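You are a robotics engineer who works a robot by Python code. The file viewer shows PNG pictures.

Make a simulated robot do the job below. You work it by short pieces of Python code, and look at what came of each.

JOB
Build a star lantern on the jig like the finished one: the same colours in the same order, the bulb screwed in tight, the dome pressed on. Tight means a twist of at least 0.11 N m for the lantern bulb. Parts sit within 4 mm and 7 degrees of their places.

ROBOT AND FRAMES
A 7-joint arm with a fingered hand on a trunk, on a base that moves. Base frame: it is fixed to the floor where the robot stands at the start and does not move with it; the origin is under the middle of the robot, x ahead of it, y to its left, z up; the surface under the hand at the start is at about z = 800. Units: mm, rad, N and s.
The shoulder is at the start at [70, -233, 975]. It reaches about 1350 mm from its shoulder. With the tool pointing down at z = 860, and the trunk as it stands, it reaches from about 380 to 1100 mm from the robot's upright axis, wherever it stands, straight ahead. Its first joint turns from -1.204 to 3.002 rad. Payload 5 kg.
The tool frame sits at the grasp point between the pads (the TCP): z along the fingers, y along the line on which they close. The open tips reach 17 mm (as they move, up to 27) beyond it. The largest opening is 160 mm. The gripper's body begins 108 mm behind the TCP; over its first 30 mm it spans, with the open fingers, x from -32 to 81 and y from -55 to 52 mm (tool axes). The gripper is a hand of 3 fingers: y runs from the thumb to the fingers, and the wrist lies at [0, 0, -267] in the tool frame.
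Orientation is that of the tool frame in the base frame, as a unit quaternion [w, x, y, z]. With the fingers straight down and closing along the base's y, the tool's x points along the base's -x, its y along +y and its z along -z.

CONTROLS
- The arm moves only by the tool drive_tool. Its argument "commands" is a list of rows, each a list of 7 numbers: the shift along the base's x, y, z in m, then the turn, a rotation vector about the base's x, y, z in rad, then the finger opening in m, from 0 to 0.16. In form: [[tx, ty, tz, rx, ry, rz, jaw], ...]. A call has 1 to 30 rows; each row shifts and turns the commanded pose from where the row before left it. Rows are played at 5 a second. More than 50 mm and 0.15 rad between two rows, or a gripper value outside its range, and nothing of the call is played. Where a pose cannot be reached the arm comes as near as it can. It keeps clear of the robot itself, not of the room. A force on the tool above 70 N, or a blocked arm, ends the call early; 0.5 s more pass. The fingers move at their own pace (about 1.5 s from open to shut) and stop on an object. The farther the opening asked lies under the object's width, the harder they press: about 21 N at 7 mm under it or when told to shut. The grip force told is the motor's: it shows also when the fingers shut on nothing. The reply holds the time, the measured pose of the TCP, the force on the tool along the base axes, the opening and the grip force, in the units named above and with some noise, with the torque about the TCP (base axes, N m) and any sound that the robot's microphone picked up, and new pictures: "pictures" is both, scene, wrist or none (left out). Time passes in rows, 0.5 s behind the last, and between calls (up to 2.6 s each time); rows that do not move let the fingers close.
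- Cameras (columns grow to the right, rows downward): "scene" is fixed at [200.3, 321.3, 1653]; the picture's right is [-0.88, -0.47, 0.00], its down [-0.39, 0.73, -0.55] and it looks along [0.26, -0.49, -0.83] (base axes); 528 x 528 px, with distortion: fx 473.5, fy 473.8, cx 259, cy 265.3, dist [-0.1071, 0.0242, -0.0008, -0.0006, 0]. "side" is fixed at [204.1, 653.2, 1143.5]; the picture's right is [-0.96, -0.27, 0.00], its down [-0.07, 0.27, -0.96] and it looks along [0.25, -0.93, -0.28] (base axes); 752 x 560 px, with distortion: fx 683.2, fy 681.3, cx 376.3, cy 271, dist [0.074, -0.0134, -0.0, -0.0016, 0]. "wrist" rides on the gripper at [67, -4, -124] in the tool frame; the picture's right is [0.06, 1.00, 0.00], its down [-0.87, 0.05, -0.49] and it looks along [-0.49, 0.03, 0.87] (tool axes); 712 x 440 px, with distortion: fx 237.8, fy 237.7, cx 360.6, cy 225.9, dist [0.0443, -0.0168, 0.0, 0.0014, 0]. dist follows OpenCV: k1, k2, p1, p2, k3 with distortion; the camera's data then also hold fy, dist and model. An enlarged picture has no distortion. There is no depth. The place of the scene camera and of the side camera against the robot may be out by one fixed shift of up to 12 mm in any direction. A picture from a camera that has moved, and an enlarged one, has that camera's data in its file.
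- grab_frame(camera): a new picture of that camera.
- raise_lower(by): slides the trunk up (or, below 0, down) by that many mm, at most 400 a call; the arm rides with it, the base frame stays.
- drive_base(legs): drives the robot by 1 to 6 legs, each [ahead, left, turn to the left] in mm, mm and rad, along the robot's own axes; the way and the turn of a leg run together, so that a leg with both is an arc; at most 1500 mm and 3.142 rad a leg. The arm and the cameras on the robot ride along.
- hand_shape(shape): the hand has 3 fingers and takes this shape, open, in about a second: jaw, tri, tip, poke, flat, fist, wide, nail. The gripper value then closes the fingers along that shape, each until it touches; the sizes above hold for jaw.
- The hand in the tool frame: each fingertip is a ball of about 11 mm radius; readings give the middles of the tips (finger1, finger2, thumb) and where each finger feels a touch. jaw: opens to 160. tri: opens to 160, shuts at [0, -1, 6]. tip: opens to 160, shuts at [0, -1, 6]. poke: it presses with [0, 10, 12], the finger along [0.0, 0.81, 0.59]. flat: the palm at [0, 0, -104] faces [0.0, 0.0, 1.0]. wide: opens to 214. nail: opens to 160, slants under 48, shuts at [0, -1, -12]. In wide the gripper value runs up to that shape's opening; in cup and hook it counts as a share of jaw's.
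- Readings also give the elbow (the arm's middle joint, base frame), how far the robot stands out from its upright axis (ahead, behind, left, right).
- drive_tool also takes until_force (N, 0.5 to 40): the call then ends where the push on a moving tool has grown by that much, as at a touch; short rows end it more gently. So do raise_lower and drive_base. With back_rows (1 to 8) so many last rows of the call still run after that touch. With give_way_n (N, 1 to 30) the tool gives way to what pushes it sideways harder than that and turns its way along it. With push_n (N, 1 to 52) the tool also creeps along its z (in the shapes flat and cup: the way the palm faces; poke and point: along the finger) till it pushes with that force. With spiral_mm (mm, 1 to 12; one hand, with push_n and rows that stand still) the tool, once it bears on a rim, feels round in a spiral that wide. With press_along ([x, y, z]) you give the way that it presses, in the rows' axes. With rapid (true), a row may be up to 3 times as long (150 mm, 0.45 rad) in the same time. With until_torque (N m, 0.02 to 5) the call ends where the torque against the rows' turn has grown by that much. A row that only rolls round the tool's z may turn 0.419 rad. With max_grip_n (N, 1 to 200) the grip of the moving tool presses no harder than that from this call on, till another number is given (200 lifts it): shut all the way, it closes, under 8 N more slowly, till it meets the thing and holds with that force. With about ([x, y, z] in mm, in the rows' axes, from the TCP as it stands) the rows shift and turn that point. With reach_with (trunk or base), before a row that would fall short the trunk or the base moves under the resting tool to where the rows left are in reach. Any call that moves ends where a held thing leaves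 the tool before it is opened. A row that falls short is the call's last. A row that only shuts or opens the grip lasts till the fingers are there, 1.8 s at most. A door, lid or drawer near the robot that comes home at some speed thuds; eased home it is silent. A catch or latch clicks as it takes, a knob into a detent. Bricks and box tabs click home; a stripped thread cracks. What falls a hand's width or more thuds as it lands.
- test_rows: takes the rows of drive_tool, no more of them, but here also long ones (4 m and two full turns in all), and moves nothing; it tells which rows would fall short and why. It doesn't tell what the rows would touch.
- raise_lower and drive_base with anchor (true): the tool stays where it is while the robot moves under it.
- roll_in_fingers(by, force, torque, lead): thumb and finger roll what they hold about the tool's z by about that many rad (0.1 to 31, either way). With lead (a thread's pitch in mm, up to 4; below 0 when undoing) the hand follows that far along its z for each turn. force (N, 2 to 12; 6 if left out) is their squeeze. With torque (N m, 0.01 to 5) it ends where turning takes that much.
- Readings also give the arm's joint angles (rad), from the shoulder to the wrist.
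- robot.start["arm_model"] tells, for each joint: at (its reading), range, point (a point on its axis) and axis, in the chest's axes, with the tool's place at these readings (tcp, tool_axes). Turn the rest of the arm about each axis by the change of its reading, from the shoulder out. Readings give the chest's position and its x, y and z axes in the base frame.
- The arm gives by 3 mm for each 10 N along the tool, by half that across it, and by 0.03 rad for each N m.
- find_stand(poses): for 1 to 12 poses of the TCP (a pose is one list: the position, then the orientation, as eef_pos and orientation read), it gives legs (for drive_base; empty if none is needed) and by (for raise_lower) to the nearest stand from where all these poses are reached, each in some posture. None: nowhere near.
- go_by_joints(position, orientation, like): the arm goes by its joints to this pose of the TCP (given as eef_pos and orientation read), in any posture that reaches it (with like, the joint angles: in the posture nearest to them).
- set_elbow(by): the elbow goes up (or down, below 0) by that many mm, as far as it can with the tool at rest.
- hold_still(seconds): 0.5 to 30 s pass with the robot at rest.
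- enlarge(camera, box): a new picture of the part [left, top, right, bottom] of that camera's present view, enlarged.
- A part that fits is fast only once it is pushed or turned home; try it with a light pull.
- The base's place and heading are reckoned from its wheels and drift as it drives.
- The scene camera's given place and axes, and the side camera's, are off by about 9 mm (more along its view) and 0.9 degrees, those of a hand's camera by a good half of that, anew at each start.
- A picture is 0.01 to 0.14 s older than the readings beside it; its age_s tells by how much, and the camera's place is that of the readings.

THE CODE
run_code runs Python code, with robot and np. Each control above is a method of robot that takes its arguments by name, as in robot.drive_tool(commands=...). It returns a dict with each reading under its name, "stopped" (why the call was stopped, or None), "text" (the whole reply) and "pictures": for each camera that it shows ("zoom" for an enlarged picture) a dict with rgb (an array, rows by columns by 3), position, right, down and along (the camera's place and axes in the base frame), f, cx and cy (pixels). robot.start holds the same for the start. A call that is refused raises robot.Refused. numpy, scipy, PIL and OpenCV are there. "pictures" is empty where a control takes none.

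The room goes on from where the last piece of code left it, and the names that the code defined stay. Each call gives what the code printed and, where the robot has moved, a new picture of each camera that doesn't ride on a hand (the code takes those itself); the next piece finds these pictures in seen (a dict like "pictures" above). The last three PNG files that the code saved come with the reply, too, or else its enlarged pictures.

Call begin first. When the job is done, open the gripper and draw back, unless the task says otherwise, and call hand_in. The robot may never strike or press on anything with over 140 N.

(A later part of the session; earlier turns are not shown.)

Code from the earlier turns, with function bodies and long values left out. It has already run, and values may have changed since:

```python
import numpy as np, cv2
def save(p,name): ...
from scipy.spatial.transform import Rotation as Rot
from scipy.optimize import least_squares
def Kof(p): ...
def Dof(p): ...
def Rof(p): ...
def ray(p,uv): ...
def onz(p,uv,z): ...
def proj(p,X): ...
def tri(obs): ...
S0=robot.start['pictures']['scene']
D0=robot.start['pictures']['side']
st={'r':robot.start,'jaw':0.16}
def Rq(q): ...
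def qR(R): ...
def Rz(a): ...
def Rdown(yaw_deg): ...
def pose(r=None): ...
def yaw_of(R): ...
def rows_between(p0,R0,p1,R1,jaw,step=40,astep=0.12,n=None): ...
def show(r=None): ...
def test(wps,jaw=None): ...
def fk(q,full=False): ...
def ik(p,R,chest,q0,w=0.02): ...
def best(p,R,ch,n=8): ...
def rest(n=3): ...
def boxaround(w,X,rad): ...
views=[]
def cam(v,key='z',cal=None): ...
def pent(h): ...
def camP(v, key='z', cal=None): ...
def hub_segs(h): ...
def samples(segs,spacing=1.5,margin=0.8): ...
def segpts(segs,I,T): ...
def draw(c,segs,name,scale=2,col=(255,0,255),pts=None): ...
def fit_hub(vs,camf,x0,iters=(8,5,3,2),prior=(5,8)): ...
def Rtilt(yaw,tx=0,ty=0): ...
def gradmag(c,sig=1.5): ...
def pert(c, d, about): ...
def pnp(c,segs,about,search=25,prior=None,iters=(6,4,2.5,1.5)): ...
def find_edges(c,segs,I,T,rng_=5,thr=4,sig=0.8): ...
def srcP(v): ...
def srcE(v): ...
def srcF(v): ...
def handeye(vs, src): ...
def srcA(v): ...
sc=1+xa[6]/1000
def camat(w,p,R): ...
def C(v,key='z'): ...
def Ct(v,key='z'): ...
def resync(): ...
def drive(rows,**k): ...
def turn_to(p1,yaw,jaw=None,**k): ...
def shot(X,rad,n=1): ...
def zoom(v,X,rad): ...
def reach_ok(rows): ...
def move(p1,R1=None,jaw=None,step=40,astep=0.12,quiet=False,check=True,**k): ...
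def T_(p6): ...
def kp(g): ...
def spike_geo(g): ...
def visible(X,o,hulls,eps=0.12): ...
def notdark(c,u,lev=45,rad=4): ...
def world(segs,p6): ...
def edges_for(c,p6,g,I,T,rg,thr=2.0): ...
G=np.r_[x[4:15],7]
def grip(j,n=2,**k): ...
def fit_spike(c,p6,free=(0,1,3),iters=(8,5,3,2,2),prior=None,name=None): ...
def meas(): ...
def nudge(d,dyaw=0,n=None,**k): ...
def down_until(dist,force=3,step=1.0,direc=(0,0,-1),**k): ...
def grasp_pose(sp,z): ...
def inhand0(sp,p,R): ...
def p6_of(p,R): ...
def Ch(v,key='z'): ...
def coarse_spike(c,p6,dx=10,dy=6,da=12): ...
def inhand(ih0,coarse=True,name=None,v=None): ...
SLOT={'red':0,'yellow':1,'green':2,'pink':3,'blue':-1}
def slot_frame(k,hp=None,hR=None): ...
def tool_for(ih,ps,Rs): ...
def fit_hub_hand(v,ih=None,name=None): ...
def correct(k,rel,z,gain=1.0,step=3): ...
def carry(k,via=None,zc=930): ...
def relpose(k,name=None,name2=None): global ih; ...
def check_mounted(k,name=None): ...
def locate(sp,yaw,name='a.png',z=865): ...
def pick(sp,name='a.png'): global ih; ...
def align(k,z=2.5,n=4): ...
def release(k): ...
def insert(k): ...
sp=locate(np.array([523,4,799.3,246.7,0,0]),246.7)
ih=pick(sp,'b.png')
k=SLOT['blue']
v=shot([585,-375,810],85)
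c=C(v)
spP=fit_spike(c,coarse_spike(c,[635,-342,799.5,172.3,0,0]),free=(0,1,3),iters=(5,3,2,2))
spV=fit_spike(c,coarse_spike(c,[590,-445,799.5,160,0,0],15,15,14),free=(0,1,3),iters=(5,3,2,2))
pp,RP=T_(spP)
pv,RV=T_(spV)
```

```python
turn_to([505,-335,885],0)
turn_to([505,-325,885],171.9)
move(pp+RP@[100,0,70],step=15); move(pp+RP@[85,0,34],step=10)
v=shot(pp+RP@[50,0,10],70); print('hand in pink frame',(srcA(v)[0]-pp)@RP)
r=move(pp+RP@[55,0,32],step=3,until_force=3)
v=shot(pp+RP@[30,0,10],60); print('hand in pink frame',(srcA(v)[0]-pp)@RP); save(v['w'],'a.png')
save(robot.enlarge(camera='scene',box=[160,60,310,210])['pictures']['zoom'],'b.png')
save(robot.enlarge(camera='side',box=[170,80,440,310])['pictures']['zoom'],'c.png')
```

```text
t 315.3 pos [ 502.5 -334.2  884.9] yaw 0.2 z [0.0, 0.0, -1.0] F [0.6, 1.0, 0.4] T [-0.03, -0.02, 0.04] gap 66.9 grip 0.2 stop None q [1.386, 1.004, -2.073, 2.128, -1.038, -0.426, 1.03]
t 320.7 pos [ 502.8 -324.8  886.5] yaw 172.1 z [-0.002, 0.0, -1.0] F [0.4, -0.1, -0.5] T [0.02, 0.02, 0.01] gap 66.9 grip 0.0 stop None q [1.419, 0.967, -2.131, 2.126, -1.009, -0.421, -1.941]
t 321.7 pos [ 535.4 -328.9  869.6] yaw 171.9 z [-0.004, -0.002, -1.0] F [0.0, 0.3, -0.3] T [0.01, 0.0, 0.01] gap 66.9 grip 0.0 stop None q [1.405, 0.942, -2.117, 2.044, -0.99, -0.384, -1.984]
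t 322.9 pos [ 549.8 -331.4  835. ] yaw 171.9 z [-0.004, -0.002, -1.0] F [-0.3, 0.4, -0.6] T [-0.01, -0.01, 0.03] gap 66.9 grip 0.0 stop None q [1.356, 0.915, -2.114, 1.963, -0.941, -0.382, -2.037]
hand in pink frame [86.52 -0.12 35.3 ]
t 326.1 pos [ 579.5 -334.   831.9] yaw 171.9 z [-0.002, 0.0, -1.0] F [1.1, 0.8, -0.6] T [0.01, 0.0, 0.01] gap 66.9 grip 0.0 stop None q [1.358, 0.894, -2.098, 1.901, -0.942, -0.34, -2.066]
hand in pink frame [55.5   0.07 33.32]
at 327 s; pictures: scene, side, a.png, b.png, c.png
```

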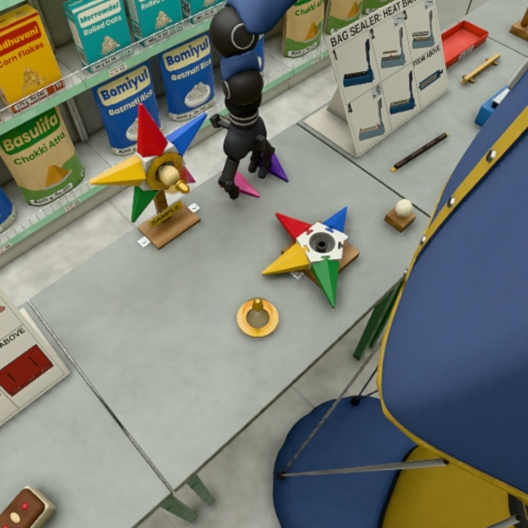

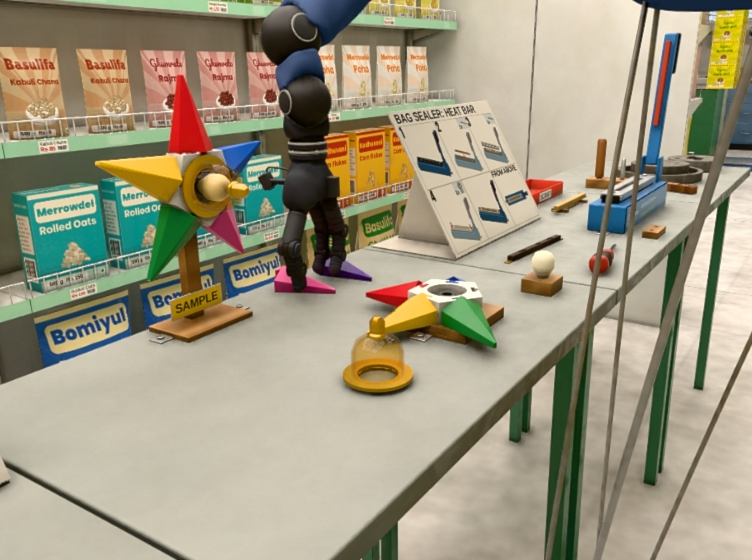

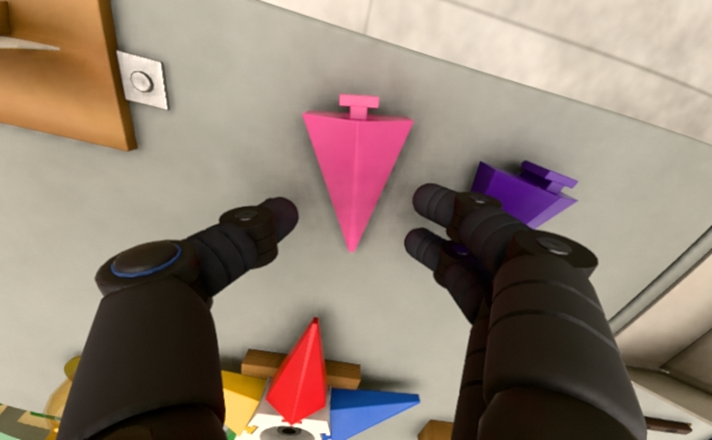

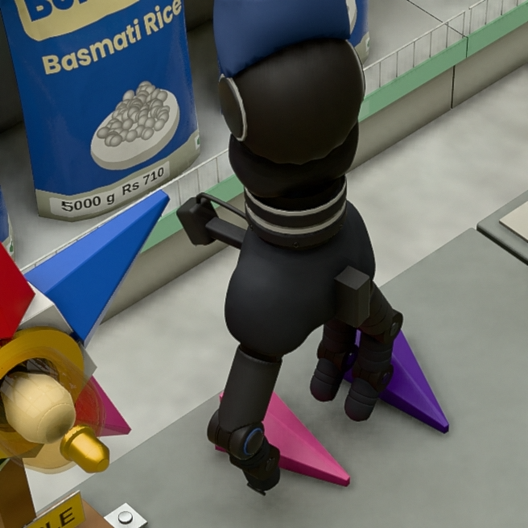

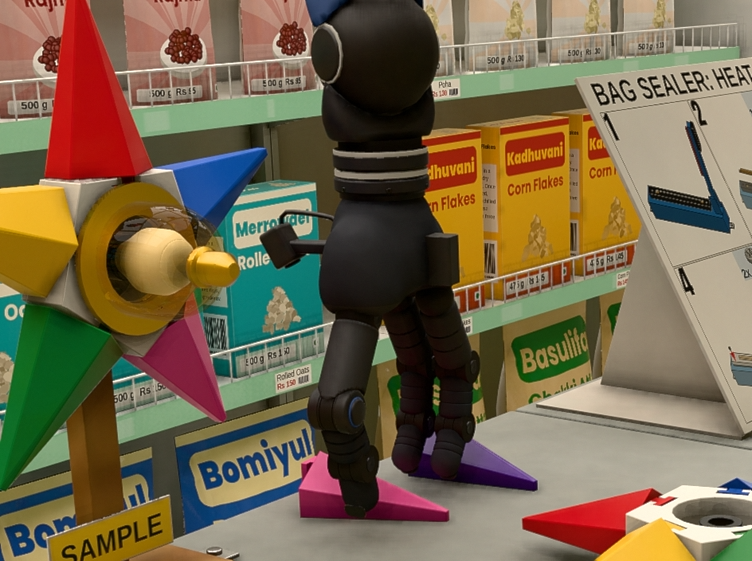

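```python
r=move(pp+RP@[28,0,29],step=2,until_force=3)
assert not r['stopped']
v=shot(pp+RP@[27,0,15],52); sp2=fit_spike(C(v),spP,free=(0,1,2,3),iters=(8,4,2,2))
err=grasp_pose(sp2,sp2[2]+25)+RP@[1,0,0]-srcA(v)[0]; print(err); assert np.abs(err).max()<7
nudge(err,step=3)
r=down_until(10,3,0.8); assert r['stopped'] and r['eef_pos'][2]<821.5
nudge([0,0,0.7]); grip(0.058,2); r=grip(0.0,6,max_grip_n=10); print(r['finger_gap'],r['grip_force'],r.get('touch'))
nudge([0,0,10],step=4)
ih=inhand([-30,-2,-19.7,3,0,0],name='a.png')
r=move(st['cp']+RP@[70,0,6],step=8,until_force=4)
```

```text
t 329.7 pos [ 604.7 -341.   829.1] yaw 171.9 z [-0.004, 0.0, -1.0] F [0.3, 0.3, 0.2] T [-0.01, 0.03, -0.02] gap 66.9 grip 0.2 stop None q [1.368, 0.874, -2.1, 1.845, -0.937, -0.302, -2.093]
spike [ 634.02 -343.44  799.45  171.9     0.      0.  ] n 334 med 0.08 inl 0.96
[ 2.18  1.34 -4.83]
t 333.4 pos [ 607.7 -338.9  818.8] yaw 171.9 z [-0.002, -0.002, -1.0] F [-0.3, -0.4, 0.1] T [-0.01, -0.06, 0.01] gap 67.1 grip 0.0 stop stopped in row 9: the force on the tool changed by as much as was asked; the commanded pose now lies on the row's line, as far along as the tool got q [1.353, 0.864, -2.098, 1.824, -0.925, -0.304, -2.101]
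38.3 8.4 [[16.4, 23.2, 5.8], [-13.6, 14.5, 6.1], [2.6, -23.0, 5.1]]
spike [-31.02  -2.86 -18.73   1.91   0.83  -0.73] n 288 med 0.14 inl 0.93
t 341.5 pos [ 538.  -328.5  834.8] yaw 171.9 z [-0.002, -0.002, -1.0] F [-0.4, 0.2, 0.0] T [0.02, 0.0, 0.01] gap 38.2 grip 8.8 stop None q [1.34, 0.923, -2.101, 1.983, -0.948, -0.403, -2.03]
at 342 s; pictures: scene, side, a.png
```

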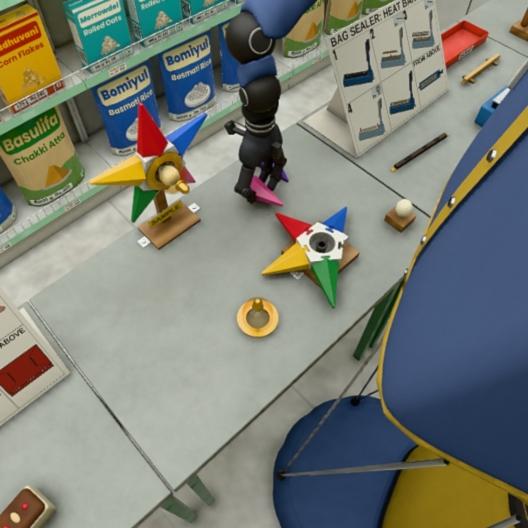

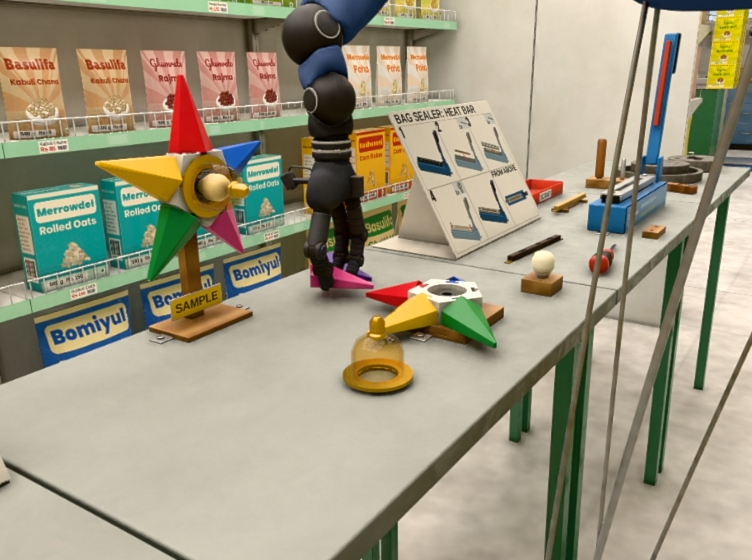

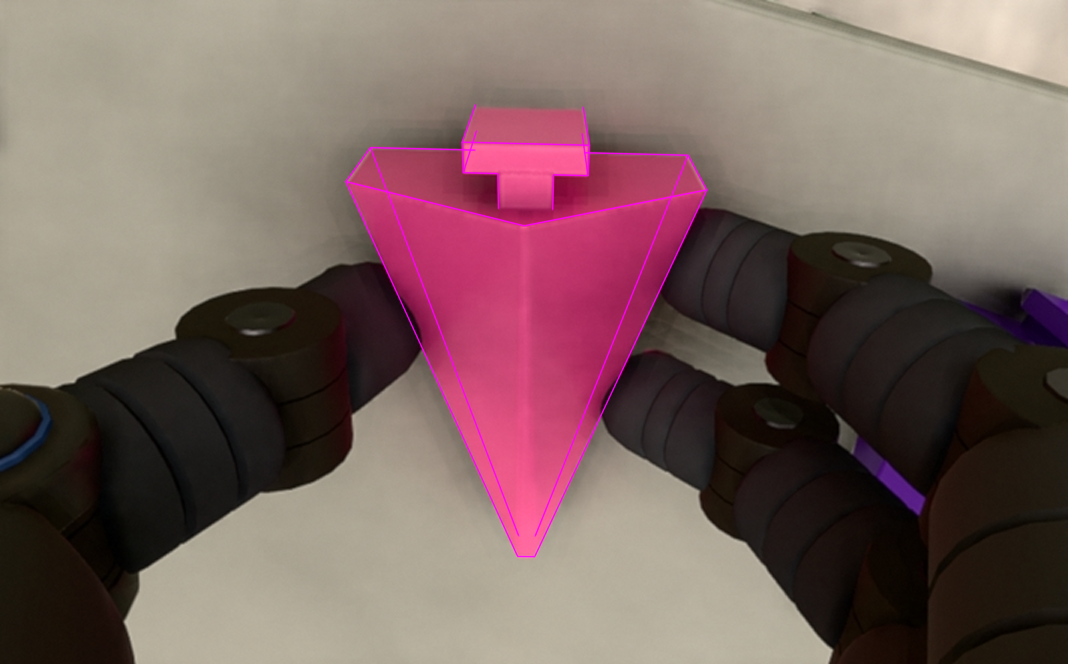

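```python
k=SLOT['pink']; carry(k,via=[(450,-310,180)],zc=897)
rel=align(k)
```

```text
t 343.9 pos [ 446.8 -311.   898.6] yaw 180.0 z [0.002, 0.002, -1.0] F [0.1, 0.5, -0.7] T [0.01, 0.02, 0.0] gap 37.8 grip 8.5 stop None q [1.365, 0.995, -2.107, 2.232, -1.042, -0.511, -2.014]
t 345.9 pos [ 275.1 -269.3  899.7] yaw -164.8 z [-0.001, 0.004, -1.0] F [-0.8, 0.9, 0.0] T [0.02, 0.04, 0.04] gap 37.8 grip 8.9 stop None q [1.194, 0.951, -2.159, 2.494, -1.121, -0.836, -1.997]
t 347.4 pos [ 273.1 -270.7  876.8] yaw -164.7 z [-0.006, -0.015, -1.0] F [0.3, 0.1, 0.2] T [0.03, 0.01, -0.01] gap 37.8 grip 9.3 stop None q [1.159, 0.925, -2.162, 2.45, -1.114, -0.846, -2.002]
spike [-30.91  -2.94 -19.44   1.69  -0.14  -0.85] n 284 med 0.09 inl 0.89
hub d [-0.79 -0.68  0.23 -0.4  -0.01 -0.04] n 121 med 0.08 inl 0.99
REL [ 2.31  0.16 10.18  0.12 -0.81 -0.18] F [0.16, 0.09, -0.24]
spike [-30.88  -3.04 -19.48   1.73  -0.26  -0.6 ] n 281 med 0.08 inl 0.91
hub d [-0.53 -0.5  -0.33 -0.45  0.01 -0.07] n 121 med 0.09 inl 0.98
REL [ 1.43  0.34  1.1   0.22 -0.19  0.32] F [0.02, 0.18, -0.12]
spike [-30.88  -3.   -19.49   1.73  -0.28  -0.61] n 284 med 0.08 inl 0.90
hub d [-0.41 -0.41 -0.43 -0.4   0.06 -0.06] n 100 med 0.11 inl 0.98
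REL [ 0.47  0.16  1.57 -0.04 -0.06 -0.17] F [-0.31, 0.1, 0.12]
at 350 s; pictures: scene, side, a.png
```

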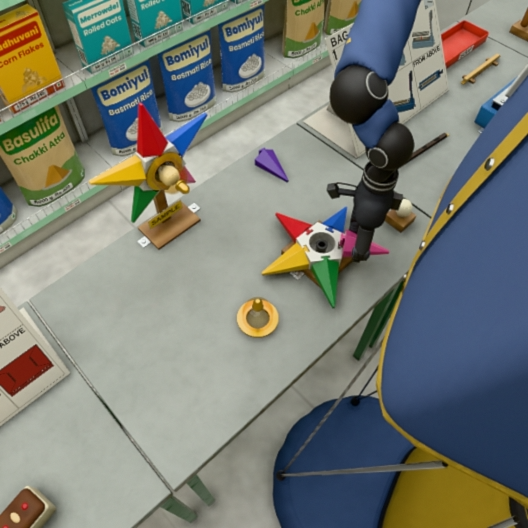

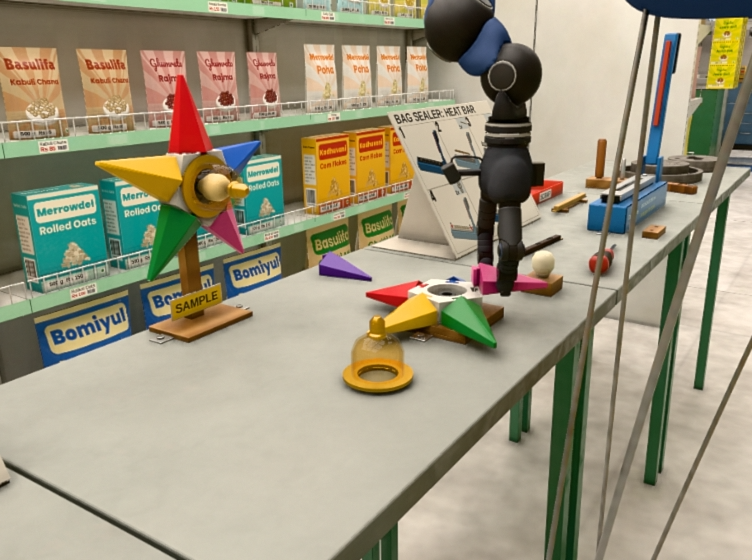

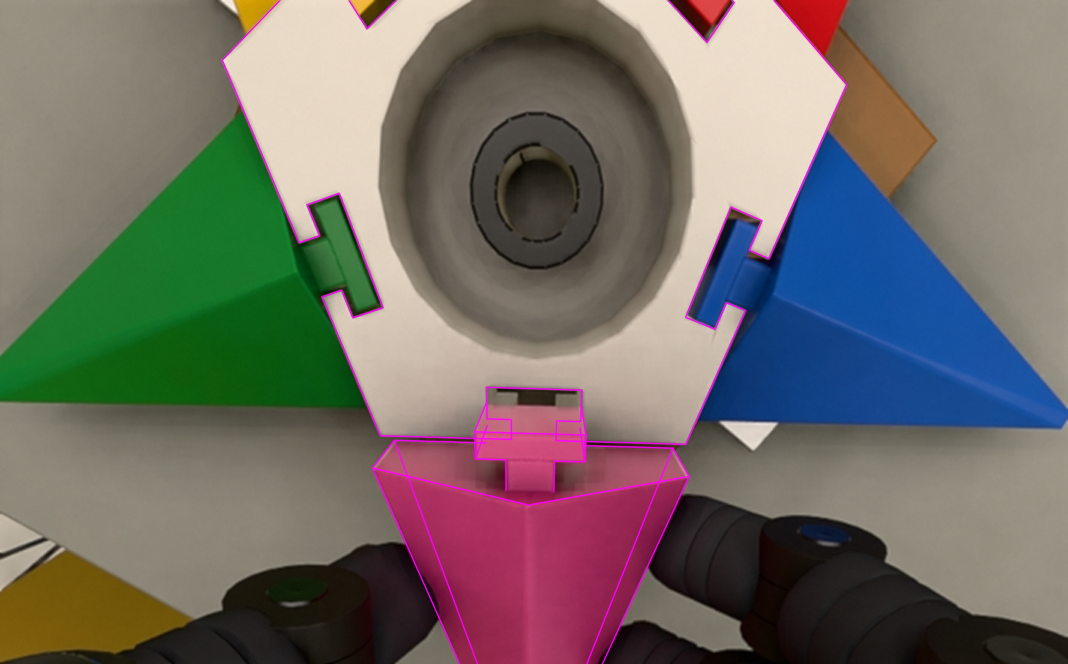

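```python
ps,Rs=slot_frame(k); nudge(Rs@[0.2,0,0])
rel=insert(k); print(meas()[0])
```

```text
t 353.1 pos [ 275.2 -269.5  857.7] yaw -165.1 z [0.005, -0.007, -1.0] F [0.1, 0.8, -0.7] T [0.0, 0.0, -0.02] gap 38.0 grip 9.9 stop None q [1.115, 0.944, -2.149, 2.412, -1.045, -0.874, -2.091]
spike [-30.84  -2.84 -19.57   1.67  -0.35  -0.26] n 259 med 0.17 inl 0.90
hub d [-0.23 -0.43  1.54 -0.15  0.02 -0.1 ] n 85 med 0.09 inl 1.00
REL [ 0.04  0.13 -9.32 -0.4  -0.13  0.13] F [-0.21, 0.02, -0.51]
t 359.2 pos [ 276.6 -271.   834.5] yaw -165.1 z [0.005, -0.007, -1.0] F [-1.2, 0.1, 1.0] T [-0.02, -0.04, -0.01] gap 37.9 grip 9.6 stop stopped in row 25: the force on the tool changed by as much as was asked; the commanded pose now lies on the row's line, as far along as the tool got q [1.073, 0.946, -2.142, 2.368, -0.99, -0.887, -2.162]
spike [-31.41  -3.08 -18.71   1.77  -0.06  -0.27] n 153 med 0.06 inl 0.92
hub d [-1.67  0.03  0.06 -0.47  0.04 -0.1 ] n 95 med 0.08 inl 1.00
REL [ -0.63   0.17 -30.91   0.01   0.27   0.23] F [-0.05, -0.2, 1.65]
[ 276.3  -270.54  834.47]
at 360 s; pictures: scene, side, a.png
```

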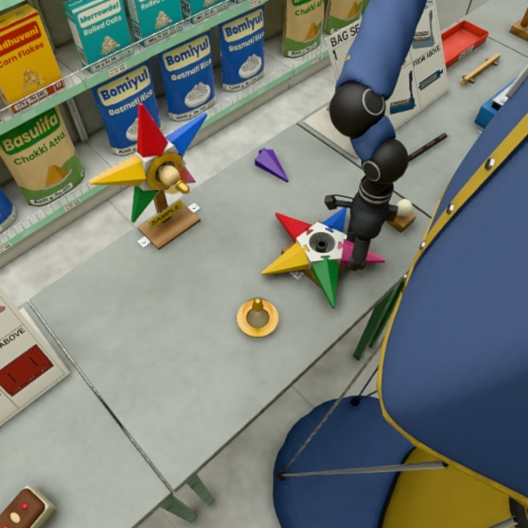

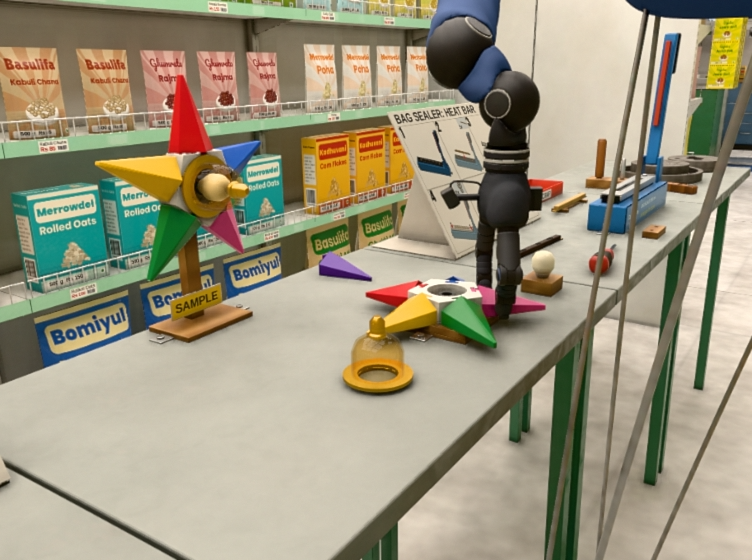

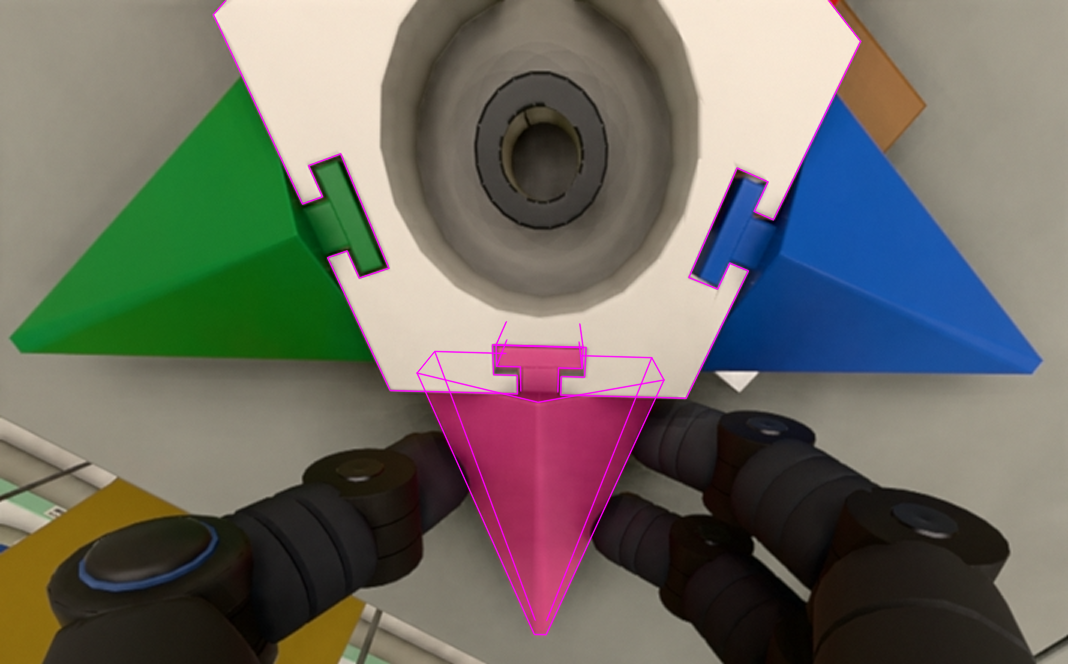

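```python
release(k)
def circ(c3,r,n=48,R=np.eye(3)):
    a=np.linspace(0,2*np.pi,n+1); P=np.c_[r*np.cos(a),r*np.sin(a),0*a]@R.T+c3; return np.stack([P[:-1],P[1:]],1)
cI,cT=np.arange(48),np.full(48,0.5)
def fit_circle(cams,x0,iters=(8,4,2,2),free=(0,1,2,3),thr=3,dark=False):
    x=np.array(x0,float);free=list(free)
    for rg in iters:
        E=[find_edges(c,circ(x[:3],x[3]),cI,cT,rg,thr=thr) for c in cams]
        if dark: E=[(e,n,ok&notdark(c,e)) for c,(e,n,ok) in zip(cams,E)]
        def f(y):
            q=x.copy();q[free]=y;X=segpts(circ(q[:3],q[3]),cI,cT)
            return np.concatenate([((proj(c,X)-e)*n).sum(1)[ok] for c,(e,n,ok) in zip(cams,E)])
        s=least_squares(f,x[free],loss='soft_l1',f_scale=0.4);x[free]=s.x
    print('circle',x,len(s.fun),'med %.2f'%np.median(np.abs(s.fun))); return x
hc=[v['c'] for v in views]
so=fit_circle(hc,[346,-248,840,12]); si=fit_circle(hc,[346,-248,so[2],7.5],iters=(4,2,2)); cv_=fit_circle(hc,[346,-248,846,28]); fl=fit_circle(hc,[346,-248,818,28],thr=1,iters=(8,5,3,2))
print('socket top below hub top',(846-so[2])*sc,'r',so[3]*sc,si[3]*sc,'cavity r',cv_[3]*sc,'floor',(846-fl[2])*sc)
turn_to([290,-300,895],180); turn_to([280,-380,905],100)
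B=np.array([222,-428,845.]); print(tri([(S0,(404,207)),(D0,(543,264))]))
v=shot(B,45); save(v['w'],'a.png'); save(v['z'],'c.png'); bv=[v]
```

```text
t 362.4 pos [ 277.4 -269.8  834.1] yaw -165.1 z [0.005, -0.007, -1.0] F [-1.0, -0.3, 0.1] T [-0.01, 0.04, 0.01] gap 55.4 grip 0.1 stop None q [1.075, 0.944, -2.14, 2.37, -0.993, -0.887, -2.157]
t 365.8 pos [ 276.8 -271.   881. ] yaw -165.1 z [0.005, -0.005, -1.0] F [0.1, -0.9, 0.0] T [-0.01, 0.01, 0.01] gap 55.4 grip 0.1 stop None q [1.145, 0.949, -2.135, 2.457, -1.114, -0.859, -2.023]
hub d [-1.22 -0.26  0.63 -0.45  0.06  0.01] n 101 med 0.06 inl 1.00
spike [-30.94  -5.4  -64.52   1.78  -0.01  -0.99] n 215 med 0.06 inl 0.88
mounted [ -0.55  -0.57 -30.72   0.     0.19  -0.5 ]
circle [ 345.98 -247.97  839.73   12.81] 770 med 0.16
circle [ 345.9  -247.95  839.71    7.83] 909 med 0.61
circle [ 345.99 -248.    846.     28.43] 960 med 0.24
circle [ 346.02 -247.93  821.56   28.75] 472 med 0.45
socket top below hub top 6.151404254987143 r 12.566143211205613 7.675391318645202 cavity r 27.880468799097763 floor 23.967346363934247
t 367.2 pos [ 291.1 -299.2  893.5] yaw -179.9 z [0.0, 0.0, -1.0] F [-0.4, -0.6, 0.0] T [-0.04, -0.02, -0.05] gap 55.4 grip 0.1 stop None q [1.19, 1.049, -2.121, 2.466, -1.089, -0.791, -1.873]
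t 369.6 pos [ 275.6 -380.8  905.2] yaw 99.8 z [-0.0, 0.003, -1.0] F [0.6, -0.4, 0.2] T [0.02, -0.02, 0.01] gap 55.4 grip 0.1 stop None q [1.197, 1.325, -2.112, 2.459, -0.97, -0.728, -0.813]
(array([ 233.24, -451.13,  842.13]), [5.699589409963049, 5.699589409963032])
at 370 s; pictures: scene, side, b.png, a.png, c.png
```

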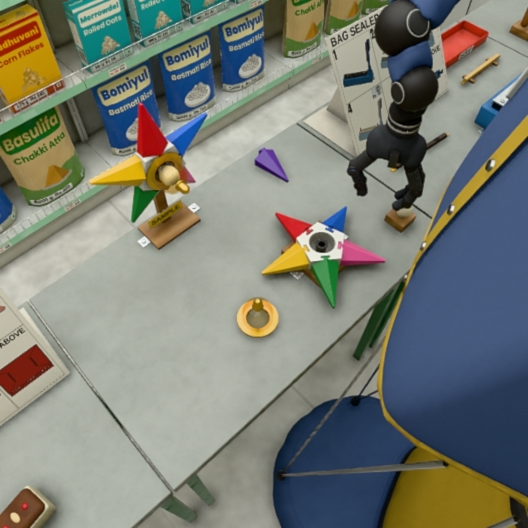

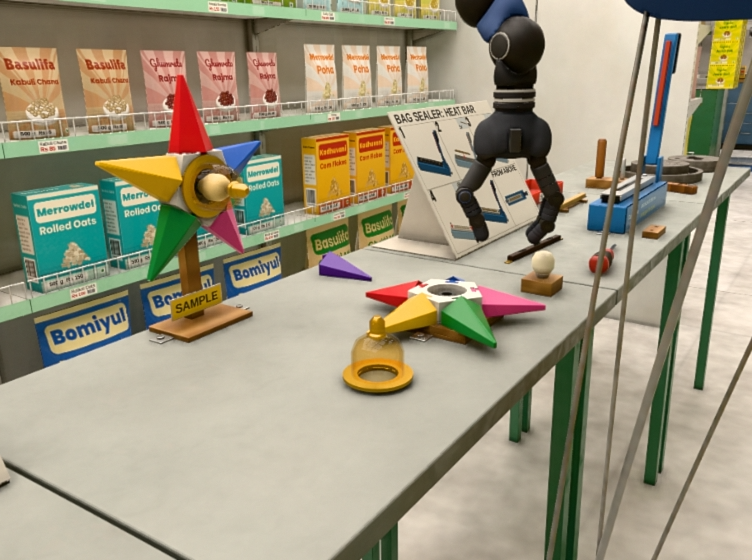

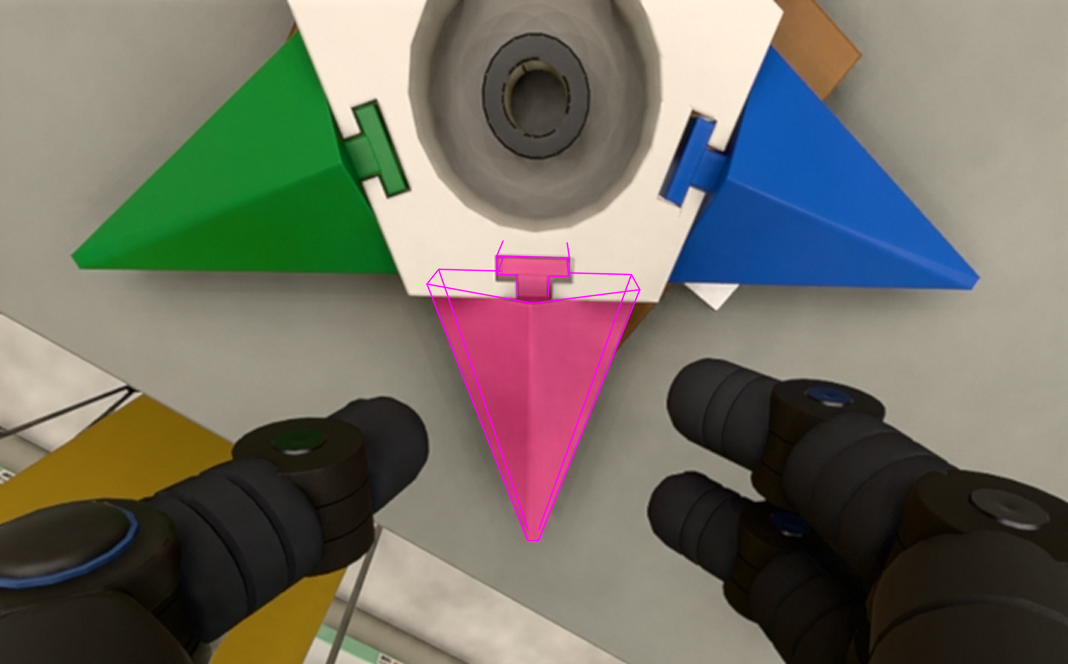

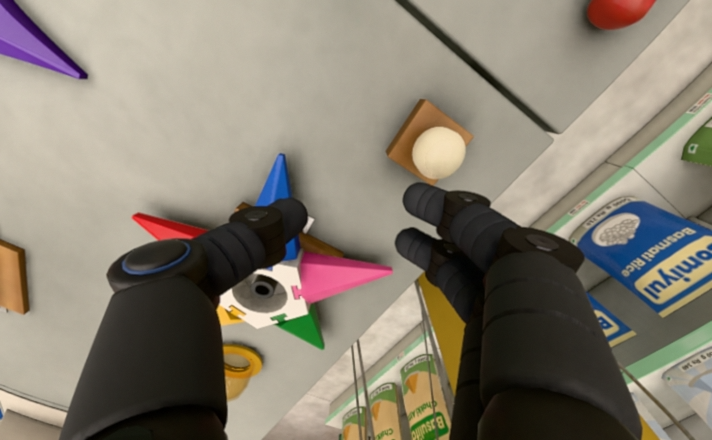

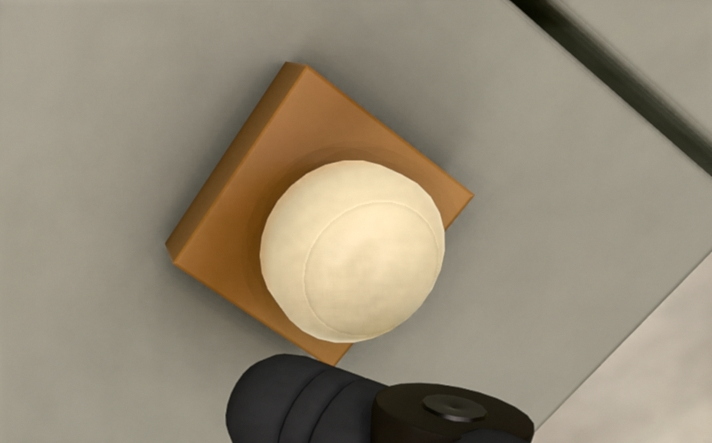

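```python
for p,y in [((330,-440,880),175),((235,-350,890),-90+360-30),((225,-430,905),180)]:
    turn_to(p,y); bv.append(shot(B,42))
save(bv[1]['z'],'a.png');save(bv[3]['z'],'b.png')
turn_to([300,-480,905],150)
sb=robot.enlarge(camera='side',box=[490,225,600,307])['pictures']['zoom'];save(sb,'c.png')
```

```text
t 372.5 pos [ 327.9 -439.2  878.2] yaw 175.2 z [-0.004, 0.002, -1.0] F [0.4, -0.2, 0.7] T [0.01, 0.02, -0.01] gap 55.4 grip 0.1 stop None q [1.194, 1.389, -2.054, 2.309, -0.913, -0.592, -2.327]
Traceback (most recent call last):
  File "code53", line 3, in <module>
    turn_to(p,y); bv.append(shot(B,42))
    ~~~~~~~^^^^^
  File "code21", line 39, in turn_to
    r=move(p0+(np.array(p1)-p0)*i/n,Rdown(y0+(yaw-y0)*i/n),jaw=jaw,quiet=(i<n),**k)
  File "code22", line 14, in move
    if not ok: raise RuntimeError(t)
               ^^^^^^^^^^^^^^^^^^^^^
RuntimeError: would fall short: row 7, 8, 9 (row 7: joint 7 at its end (1 is at the shoulder); short by 7.0 mm and 0.07 rad; another posture of the arm reaches the last pose; with reach_with the robot looks for a place from which the rows are in reach)
fingertips at the last pose, as now bent (base frame): [[275.0, -355.0, 883.0], [259.0, -381.0, 884.0], [199.0, -329.0, 885.0]]
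at 373 s; pictures: scene, side, 640_zoom.png
```

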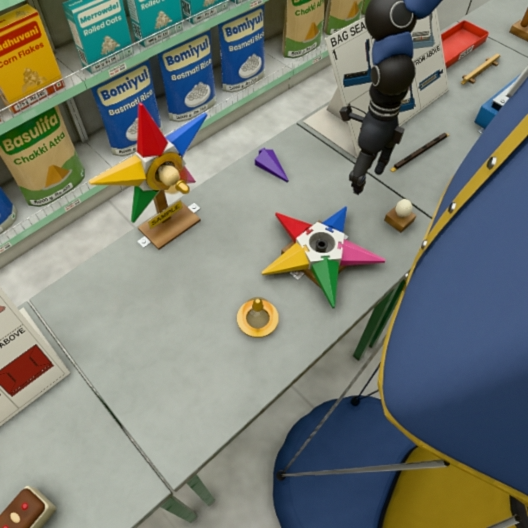

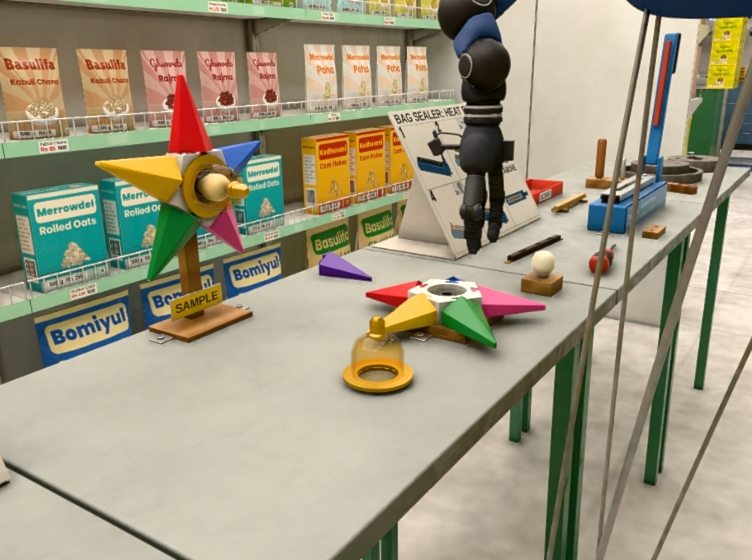

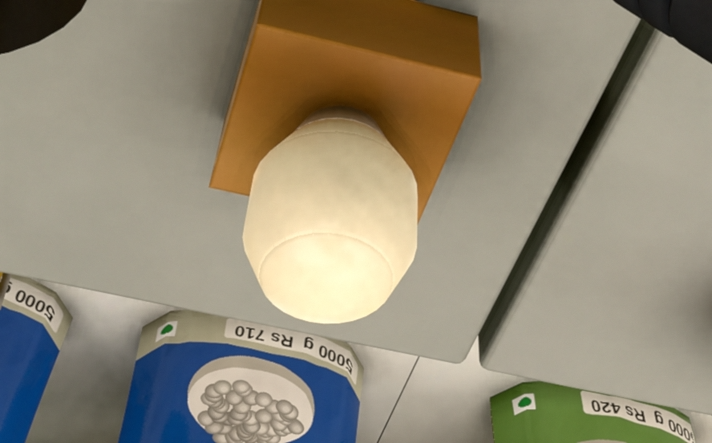

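```python
sb=robot.enlarge(camera='side',box=[480,220,606,314])['pictures']['zoom'];save(sb,'c.png')
turn_to([330,-440,905],175)
turn_to([255,-420,905],20); bv.append(shot(B,38))
save(bv[2]['z'],'a.png')
turn_to([215,-440,905],70); bv.append(shot(B,38))
save(bv[3]['z'],'b.png')
```

```text
t 373.7 pos [ 329.7 -441.8  903.4] yaw 175.0 z [-0.002, 0.002, -1.0] F [0.1, 1.0, 0.4] T [0.0, -0.02, 0.01] gap 55.4 grip 0.2 stop None q [1.22, 1.415, -2.026, 2.346, -0.974, -0.574, -2.29]
t 378.8 pos [ 253.1 -420.   905.2] yaw 19.8 z [-0.005, 0.003, -1.0] F [-0.5, -0.1, 0.1] T [0.01, 0.06, 0.05] gap 55.4 grip 0.0 stop None q [1.115, 1.456, -2.063, 2.442, -0.887, -0.71, 0.393]
t 381.2 pos [ 211.7 -439.2  906.1] yaw 70.2 z [-0.005, -0.003, -1.0] F [-0.2, -0.3, -0.2] T [0.01, 0.03, 0.01] gap 55.4 grip 0.0 stop None q [1.028, 1.55, -2.054, 2.457, -0.785, -0.74, -0.625]
at 382 s; pictures: scene, side, c.png, a.png, b.png
```

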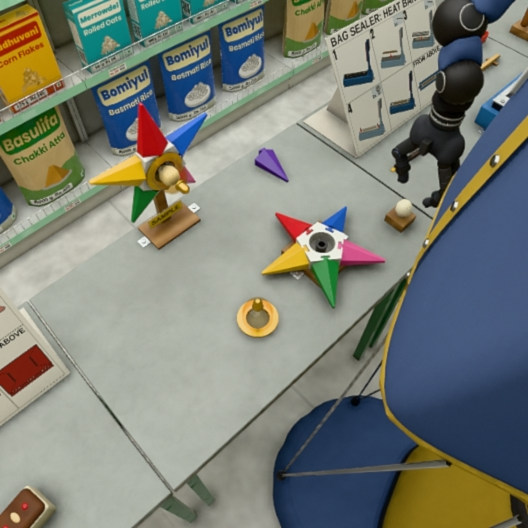

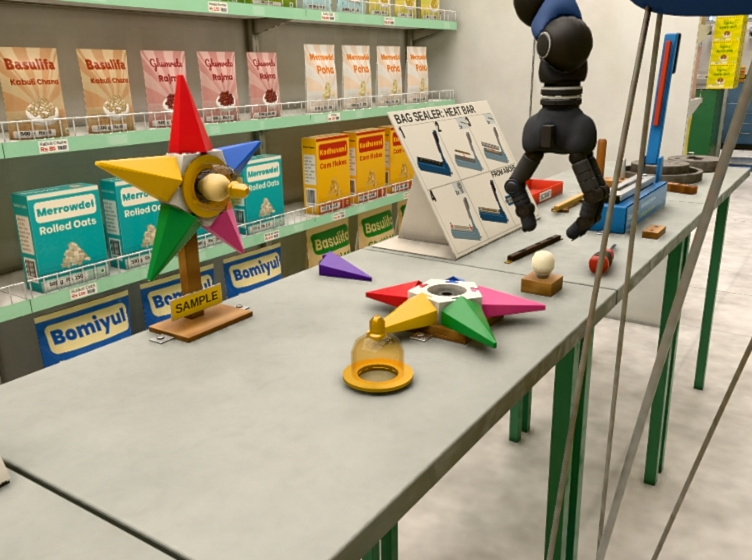

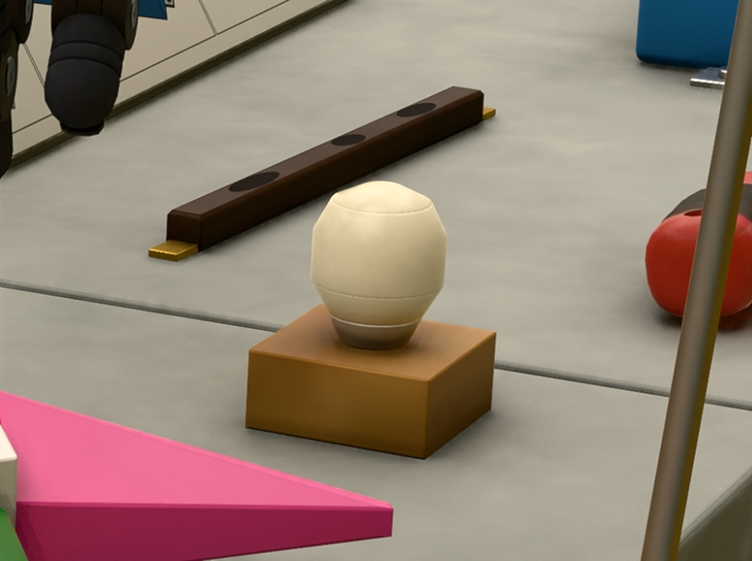

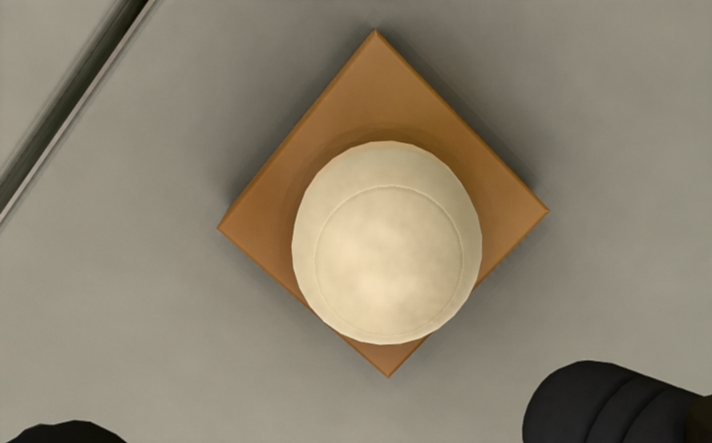

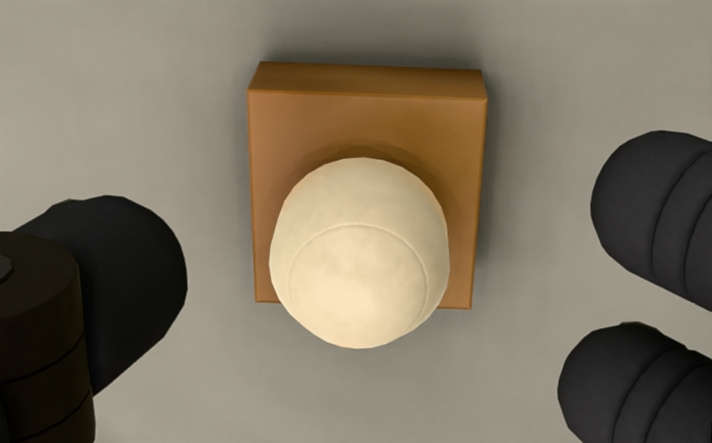

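```python
bc=[C(v) for v in bv]
X,e=tri(list(zip(bc,[(375,268),(326,277),(389,260),(358,283)])));print(X,e)
ring=fit_circle(bc,[*X,14],iters=(5,3,2),thr=0.8)
print('block',tri([(bc[2],(376,31)),(bc[3],(487,99))]),tri([(bc[2],(219,229)),(bc[3],(248,91))]),tri([(bc[2],(389,377)),(bc[3],(255,301))]))
def aim(c,X,uv):
    d=ray(c,uv)[0]; t=(np.array(X)-c['position']); t/=np.linalg.norm(t)
    Rr=Rot.from_rotvec(np.cross(d,t)).as_matrix(); w=dict(c); w['right'],w['down'],w['along']=(Rr@Rof(c)).T; return w
sbc=aim(sb,ring[:3],(381,202))
def profile(c,axis_xy,uvs):
    o=np.array(c['position']); n=np.r_[np.array(axis_xy)-o[:2],0]; D=np.linalg.norm(n); n/=D; s=np.cross(n,[0,0,1])
    d=ray(c,uvs); P=o+d*(D/(d@n))[:,None]
    return np.c_[(P[:,:2]-axis_xy)@s[:2],P[:,2]]
print(profile(sbc,ring[:2],[(381,181),(330,201),(432,203),(313,231),(446,233),(311,275),(444,278),(318,289),(439,291),(329,315),(423,319),(338,337),(411,340)]))
```

```text
[ 222.55 -422.18  859.16] [0.9926208511835808, 0.5619288647353645, 0.438029989831541, 0.19703434791810157]
circle [ 222.57 -421.85  859.54   13.41] 98 med 0.64
block (array([ 191.51, -437.4 ,  821.06]), [0.269566412589405, 0.2695664125894515]) (array([ 238.85, -452.99,  820.28]), [0.28993406680517625, 0.2899340668051623]) (array([ 254.91, -406.05,  820.39]), [0.08660904128297621, 0.08660904128293931])
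[[ -0.39 865.28]
 [-13.18 858.94]
 [ 13.1  860.13]
 [-17.06 850.39]
 [ 17.26 852.17]
 [-16.81 838.17]
 [ 17.64 839.78]
 [-14.74 834.41]
 [ 16.61 836.11]
 [-11.41 827.38]
 [ 13.04 828.06]
 [ -8.66 821.41]
 [ 10.35 821.99]]
at 382 s; pictures: none, as the robot has not moved
```

```python
turn_to([250,-400,910],90)
for sh in ('tri','tip'):
    r=robot.hand_shape(shape=sh); st['r']=r; print(sh,r['finger_gap'],r['fingertips'])
    for j in (0.05,0.035,0.025):
        r=grip(j,2); print('  ',j,r['finger_gap'],r['fingertips'])
    r=grip(0.035,2)
    save(robot.grab_frame(camera='wrist')['pictures']['wrist'],sh+'.png')
save(robot.enlarge(camera='side',box=[430,120,640,300])['pictures']['zoom'],'c.png')
```

```text
t 382.8 pos [ 248.3 -400.   909.9] yaw 90.2 z [0.0, -0.003, -1.0] F [-0.3, -0.3, 1.2] T [-0.05, 0.0, -0.01] gap 55.4 grip 0.0 stop None q [1.189, 1.412, -2.147, 2.48, -0.911, -0.756, -0.75]
tri 158.9 [[15.4, 88.4, 7.0], [-15.0, 88.9, 5.7], [-0.1, -89.3, 6.1]]
   0.05 48.6 [[15.5, 32.9, 5.3], [-14.4, 33.2, 5.9], [-0.9, -36.3, 4.2]]
   0.035 34.3 [[14.7, 26.6, 6.0], [-14.6, 26.4, 6.4], [-0.3, -27.9, 3.8]]
   0.025 23.6 [[15.1, 23.2, 5.8], [-15.2, 23.1, 6.6], [-0.3, -22.4, 5.0]]
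tip 159.8 [[15.7, 89.4, 7.3], [-14.8, 87.0, 8.0], [0.7, -90.5, 5.7]]
   0.05 49.5 [[15.0, 35.3, 5.8], [-14.6, 33.6, 5.8], [-0.2, -37.3, 4.2]]
   0.035 34.8 [[15.6, 26.2, 6.3], [-15.0, 27.1, 6.7], [-0.2, -29.4, 5.1]]
   0.025 23.2 [[15.1, 22.9, 6.9], [-15.2, 23.3, 7.4], [-0.2, -22.9, 5.1]]
at 397 s; pictures: scene, side, tri.png, tip.png, c.png
```

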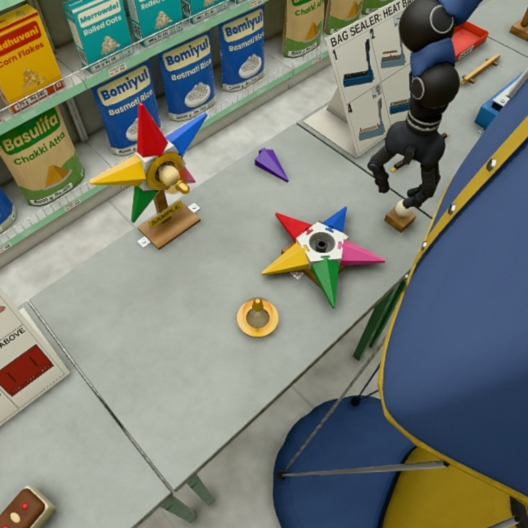

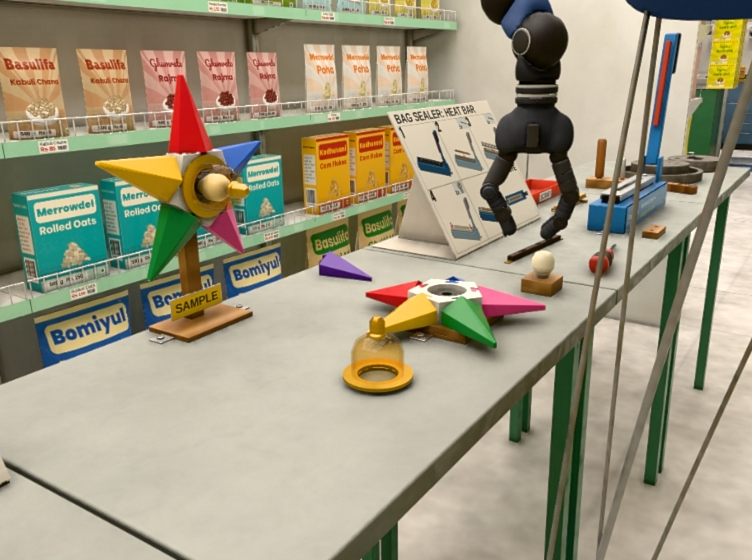

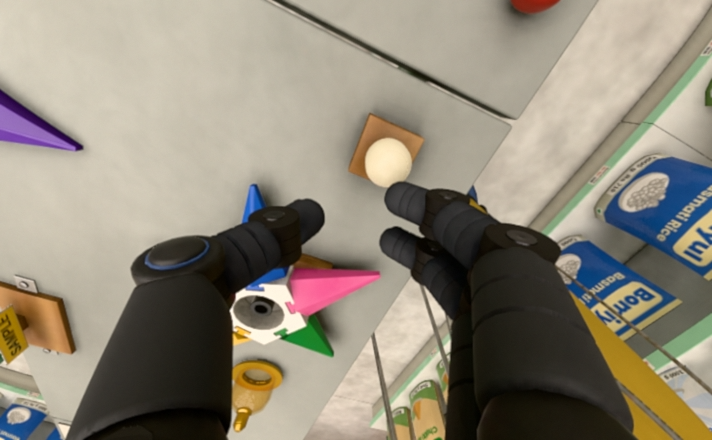

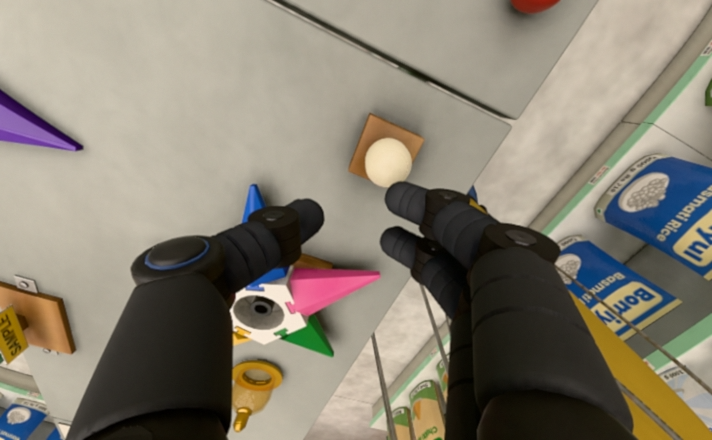

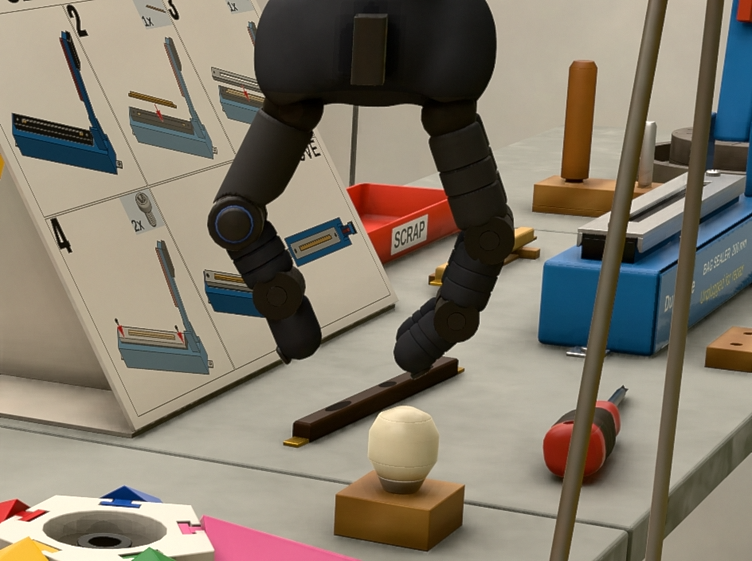

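```python
turn_to([225,-420,905],90)
r=robot.hand_shape(shape='jaw'); st['r']=r; grip(0.048,3)
BX=np.array([222.6,-421.9]); yoff=1.2
def over(xy,z,yaw): return np.r_[np.array(xy)-yoff*Rdown(yaw)[:2,1],z]
turn_to(over(BX,885),90,step=10) if False else turn_to(over(BX,885,90),90,step=10)
v=shot([*BX,855],36); c=C(v); ring2=fit_circle([c],[*BX,859.5,13.3],free=(0,1),iters=(8,5,3),thr=0.6)
draw(c,circ(ring2[:3],13.3),'a.png',scale=1.5)
err=over(ring2[:2],885,90)-srcA(v)[0]; print('err',err); assert np.abs(err).max()<5
nudge(err); r=down_until(32.5,3,2.0)
v=shot([*BX,850],36); print(srcA(v)[0]); save(v['z'],'b.png')
save(robot.enlarge(camera='side',box=[480,210,606,304])['pictures']['zoom'],'c.png')
```

```text
t 397.3 pos [ 220.6 -419.3  906.5] yaw 90.2 z [0.001, -0.004, -1.0] F [-0.4, 0.7, 0.7] T [0.01, -0.01, 0.0] gap 33.7 grip 0.0 stop None q [1.148, 1.494, -2.157, 2.478, -0.827, -0.764, -0.883]
t 401.9 pos [ 222.9 -420.8  884.4] yaw 90.2 z [0.0, -0.006, -1.0] F [0.8, 0.0, 0.3] T [0.0, 0.0, 0.03] gap 47.9 grip 0.0 stop None q [1.11, 1.47, -2.168, 2.438, -0.757, -0.773, -0.929]
circle [ 223.13 -422.23  859.5    13.3 ] 38 med 0.62
err [ 1.87 -0.38 -0.07]
t 406.7 pos [ 224.2 -421.1  852.5] yaw 90.2 z [0.0, -0.006, -1.0] F [0.2, -0.3, 0.4] T [0.02, -0.03, 0.02] gap 47.9 grip 0.0 stop None q [0.977, 1.429, -2.094, 2.372, -0.668, -0.78, -0.991]
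[ 224.33 -422.87  853.08]
at 407 s; pictures: scene, side, a.png, b.png, c.png
```

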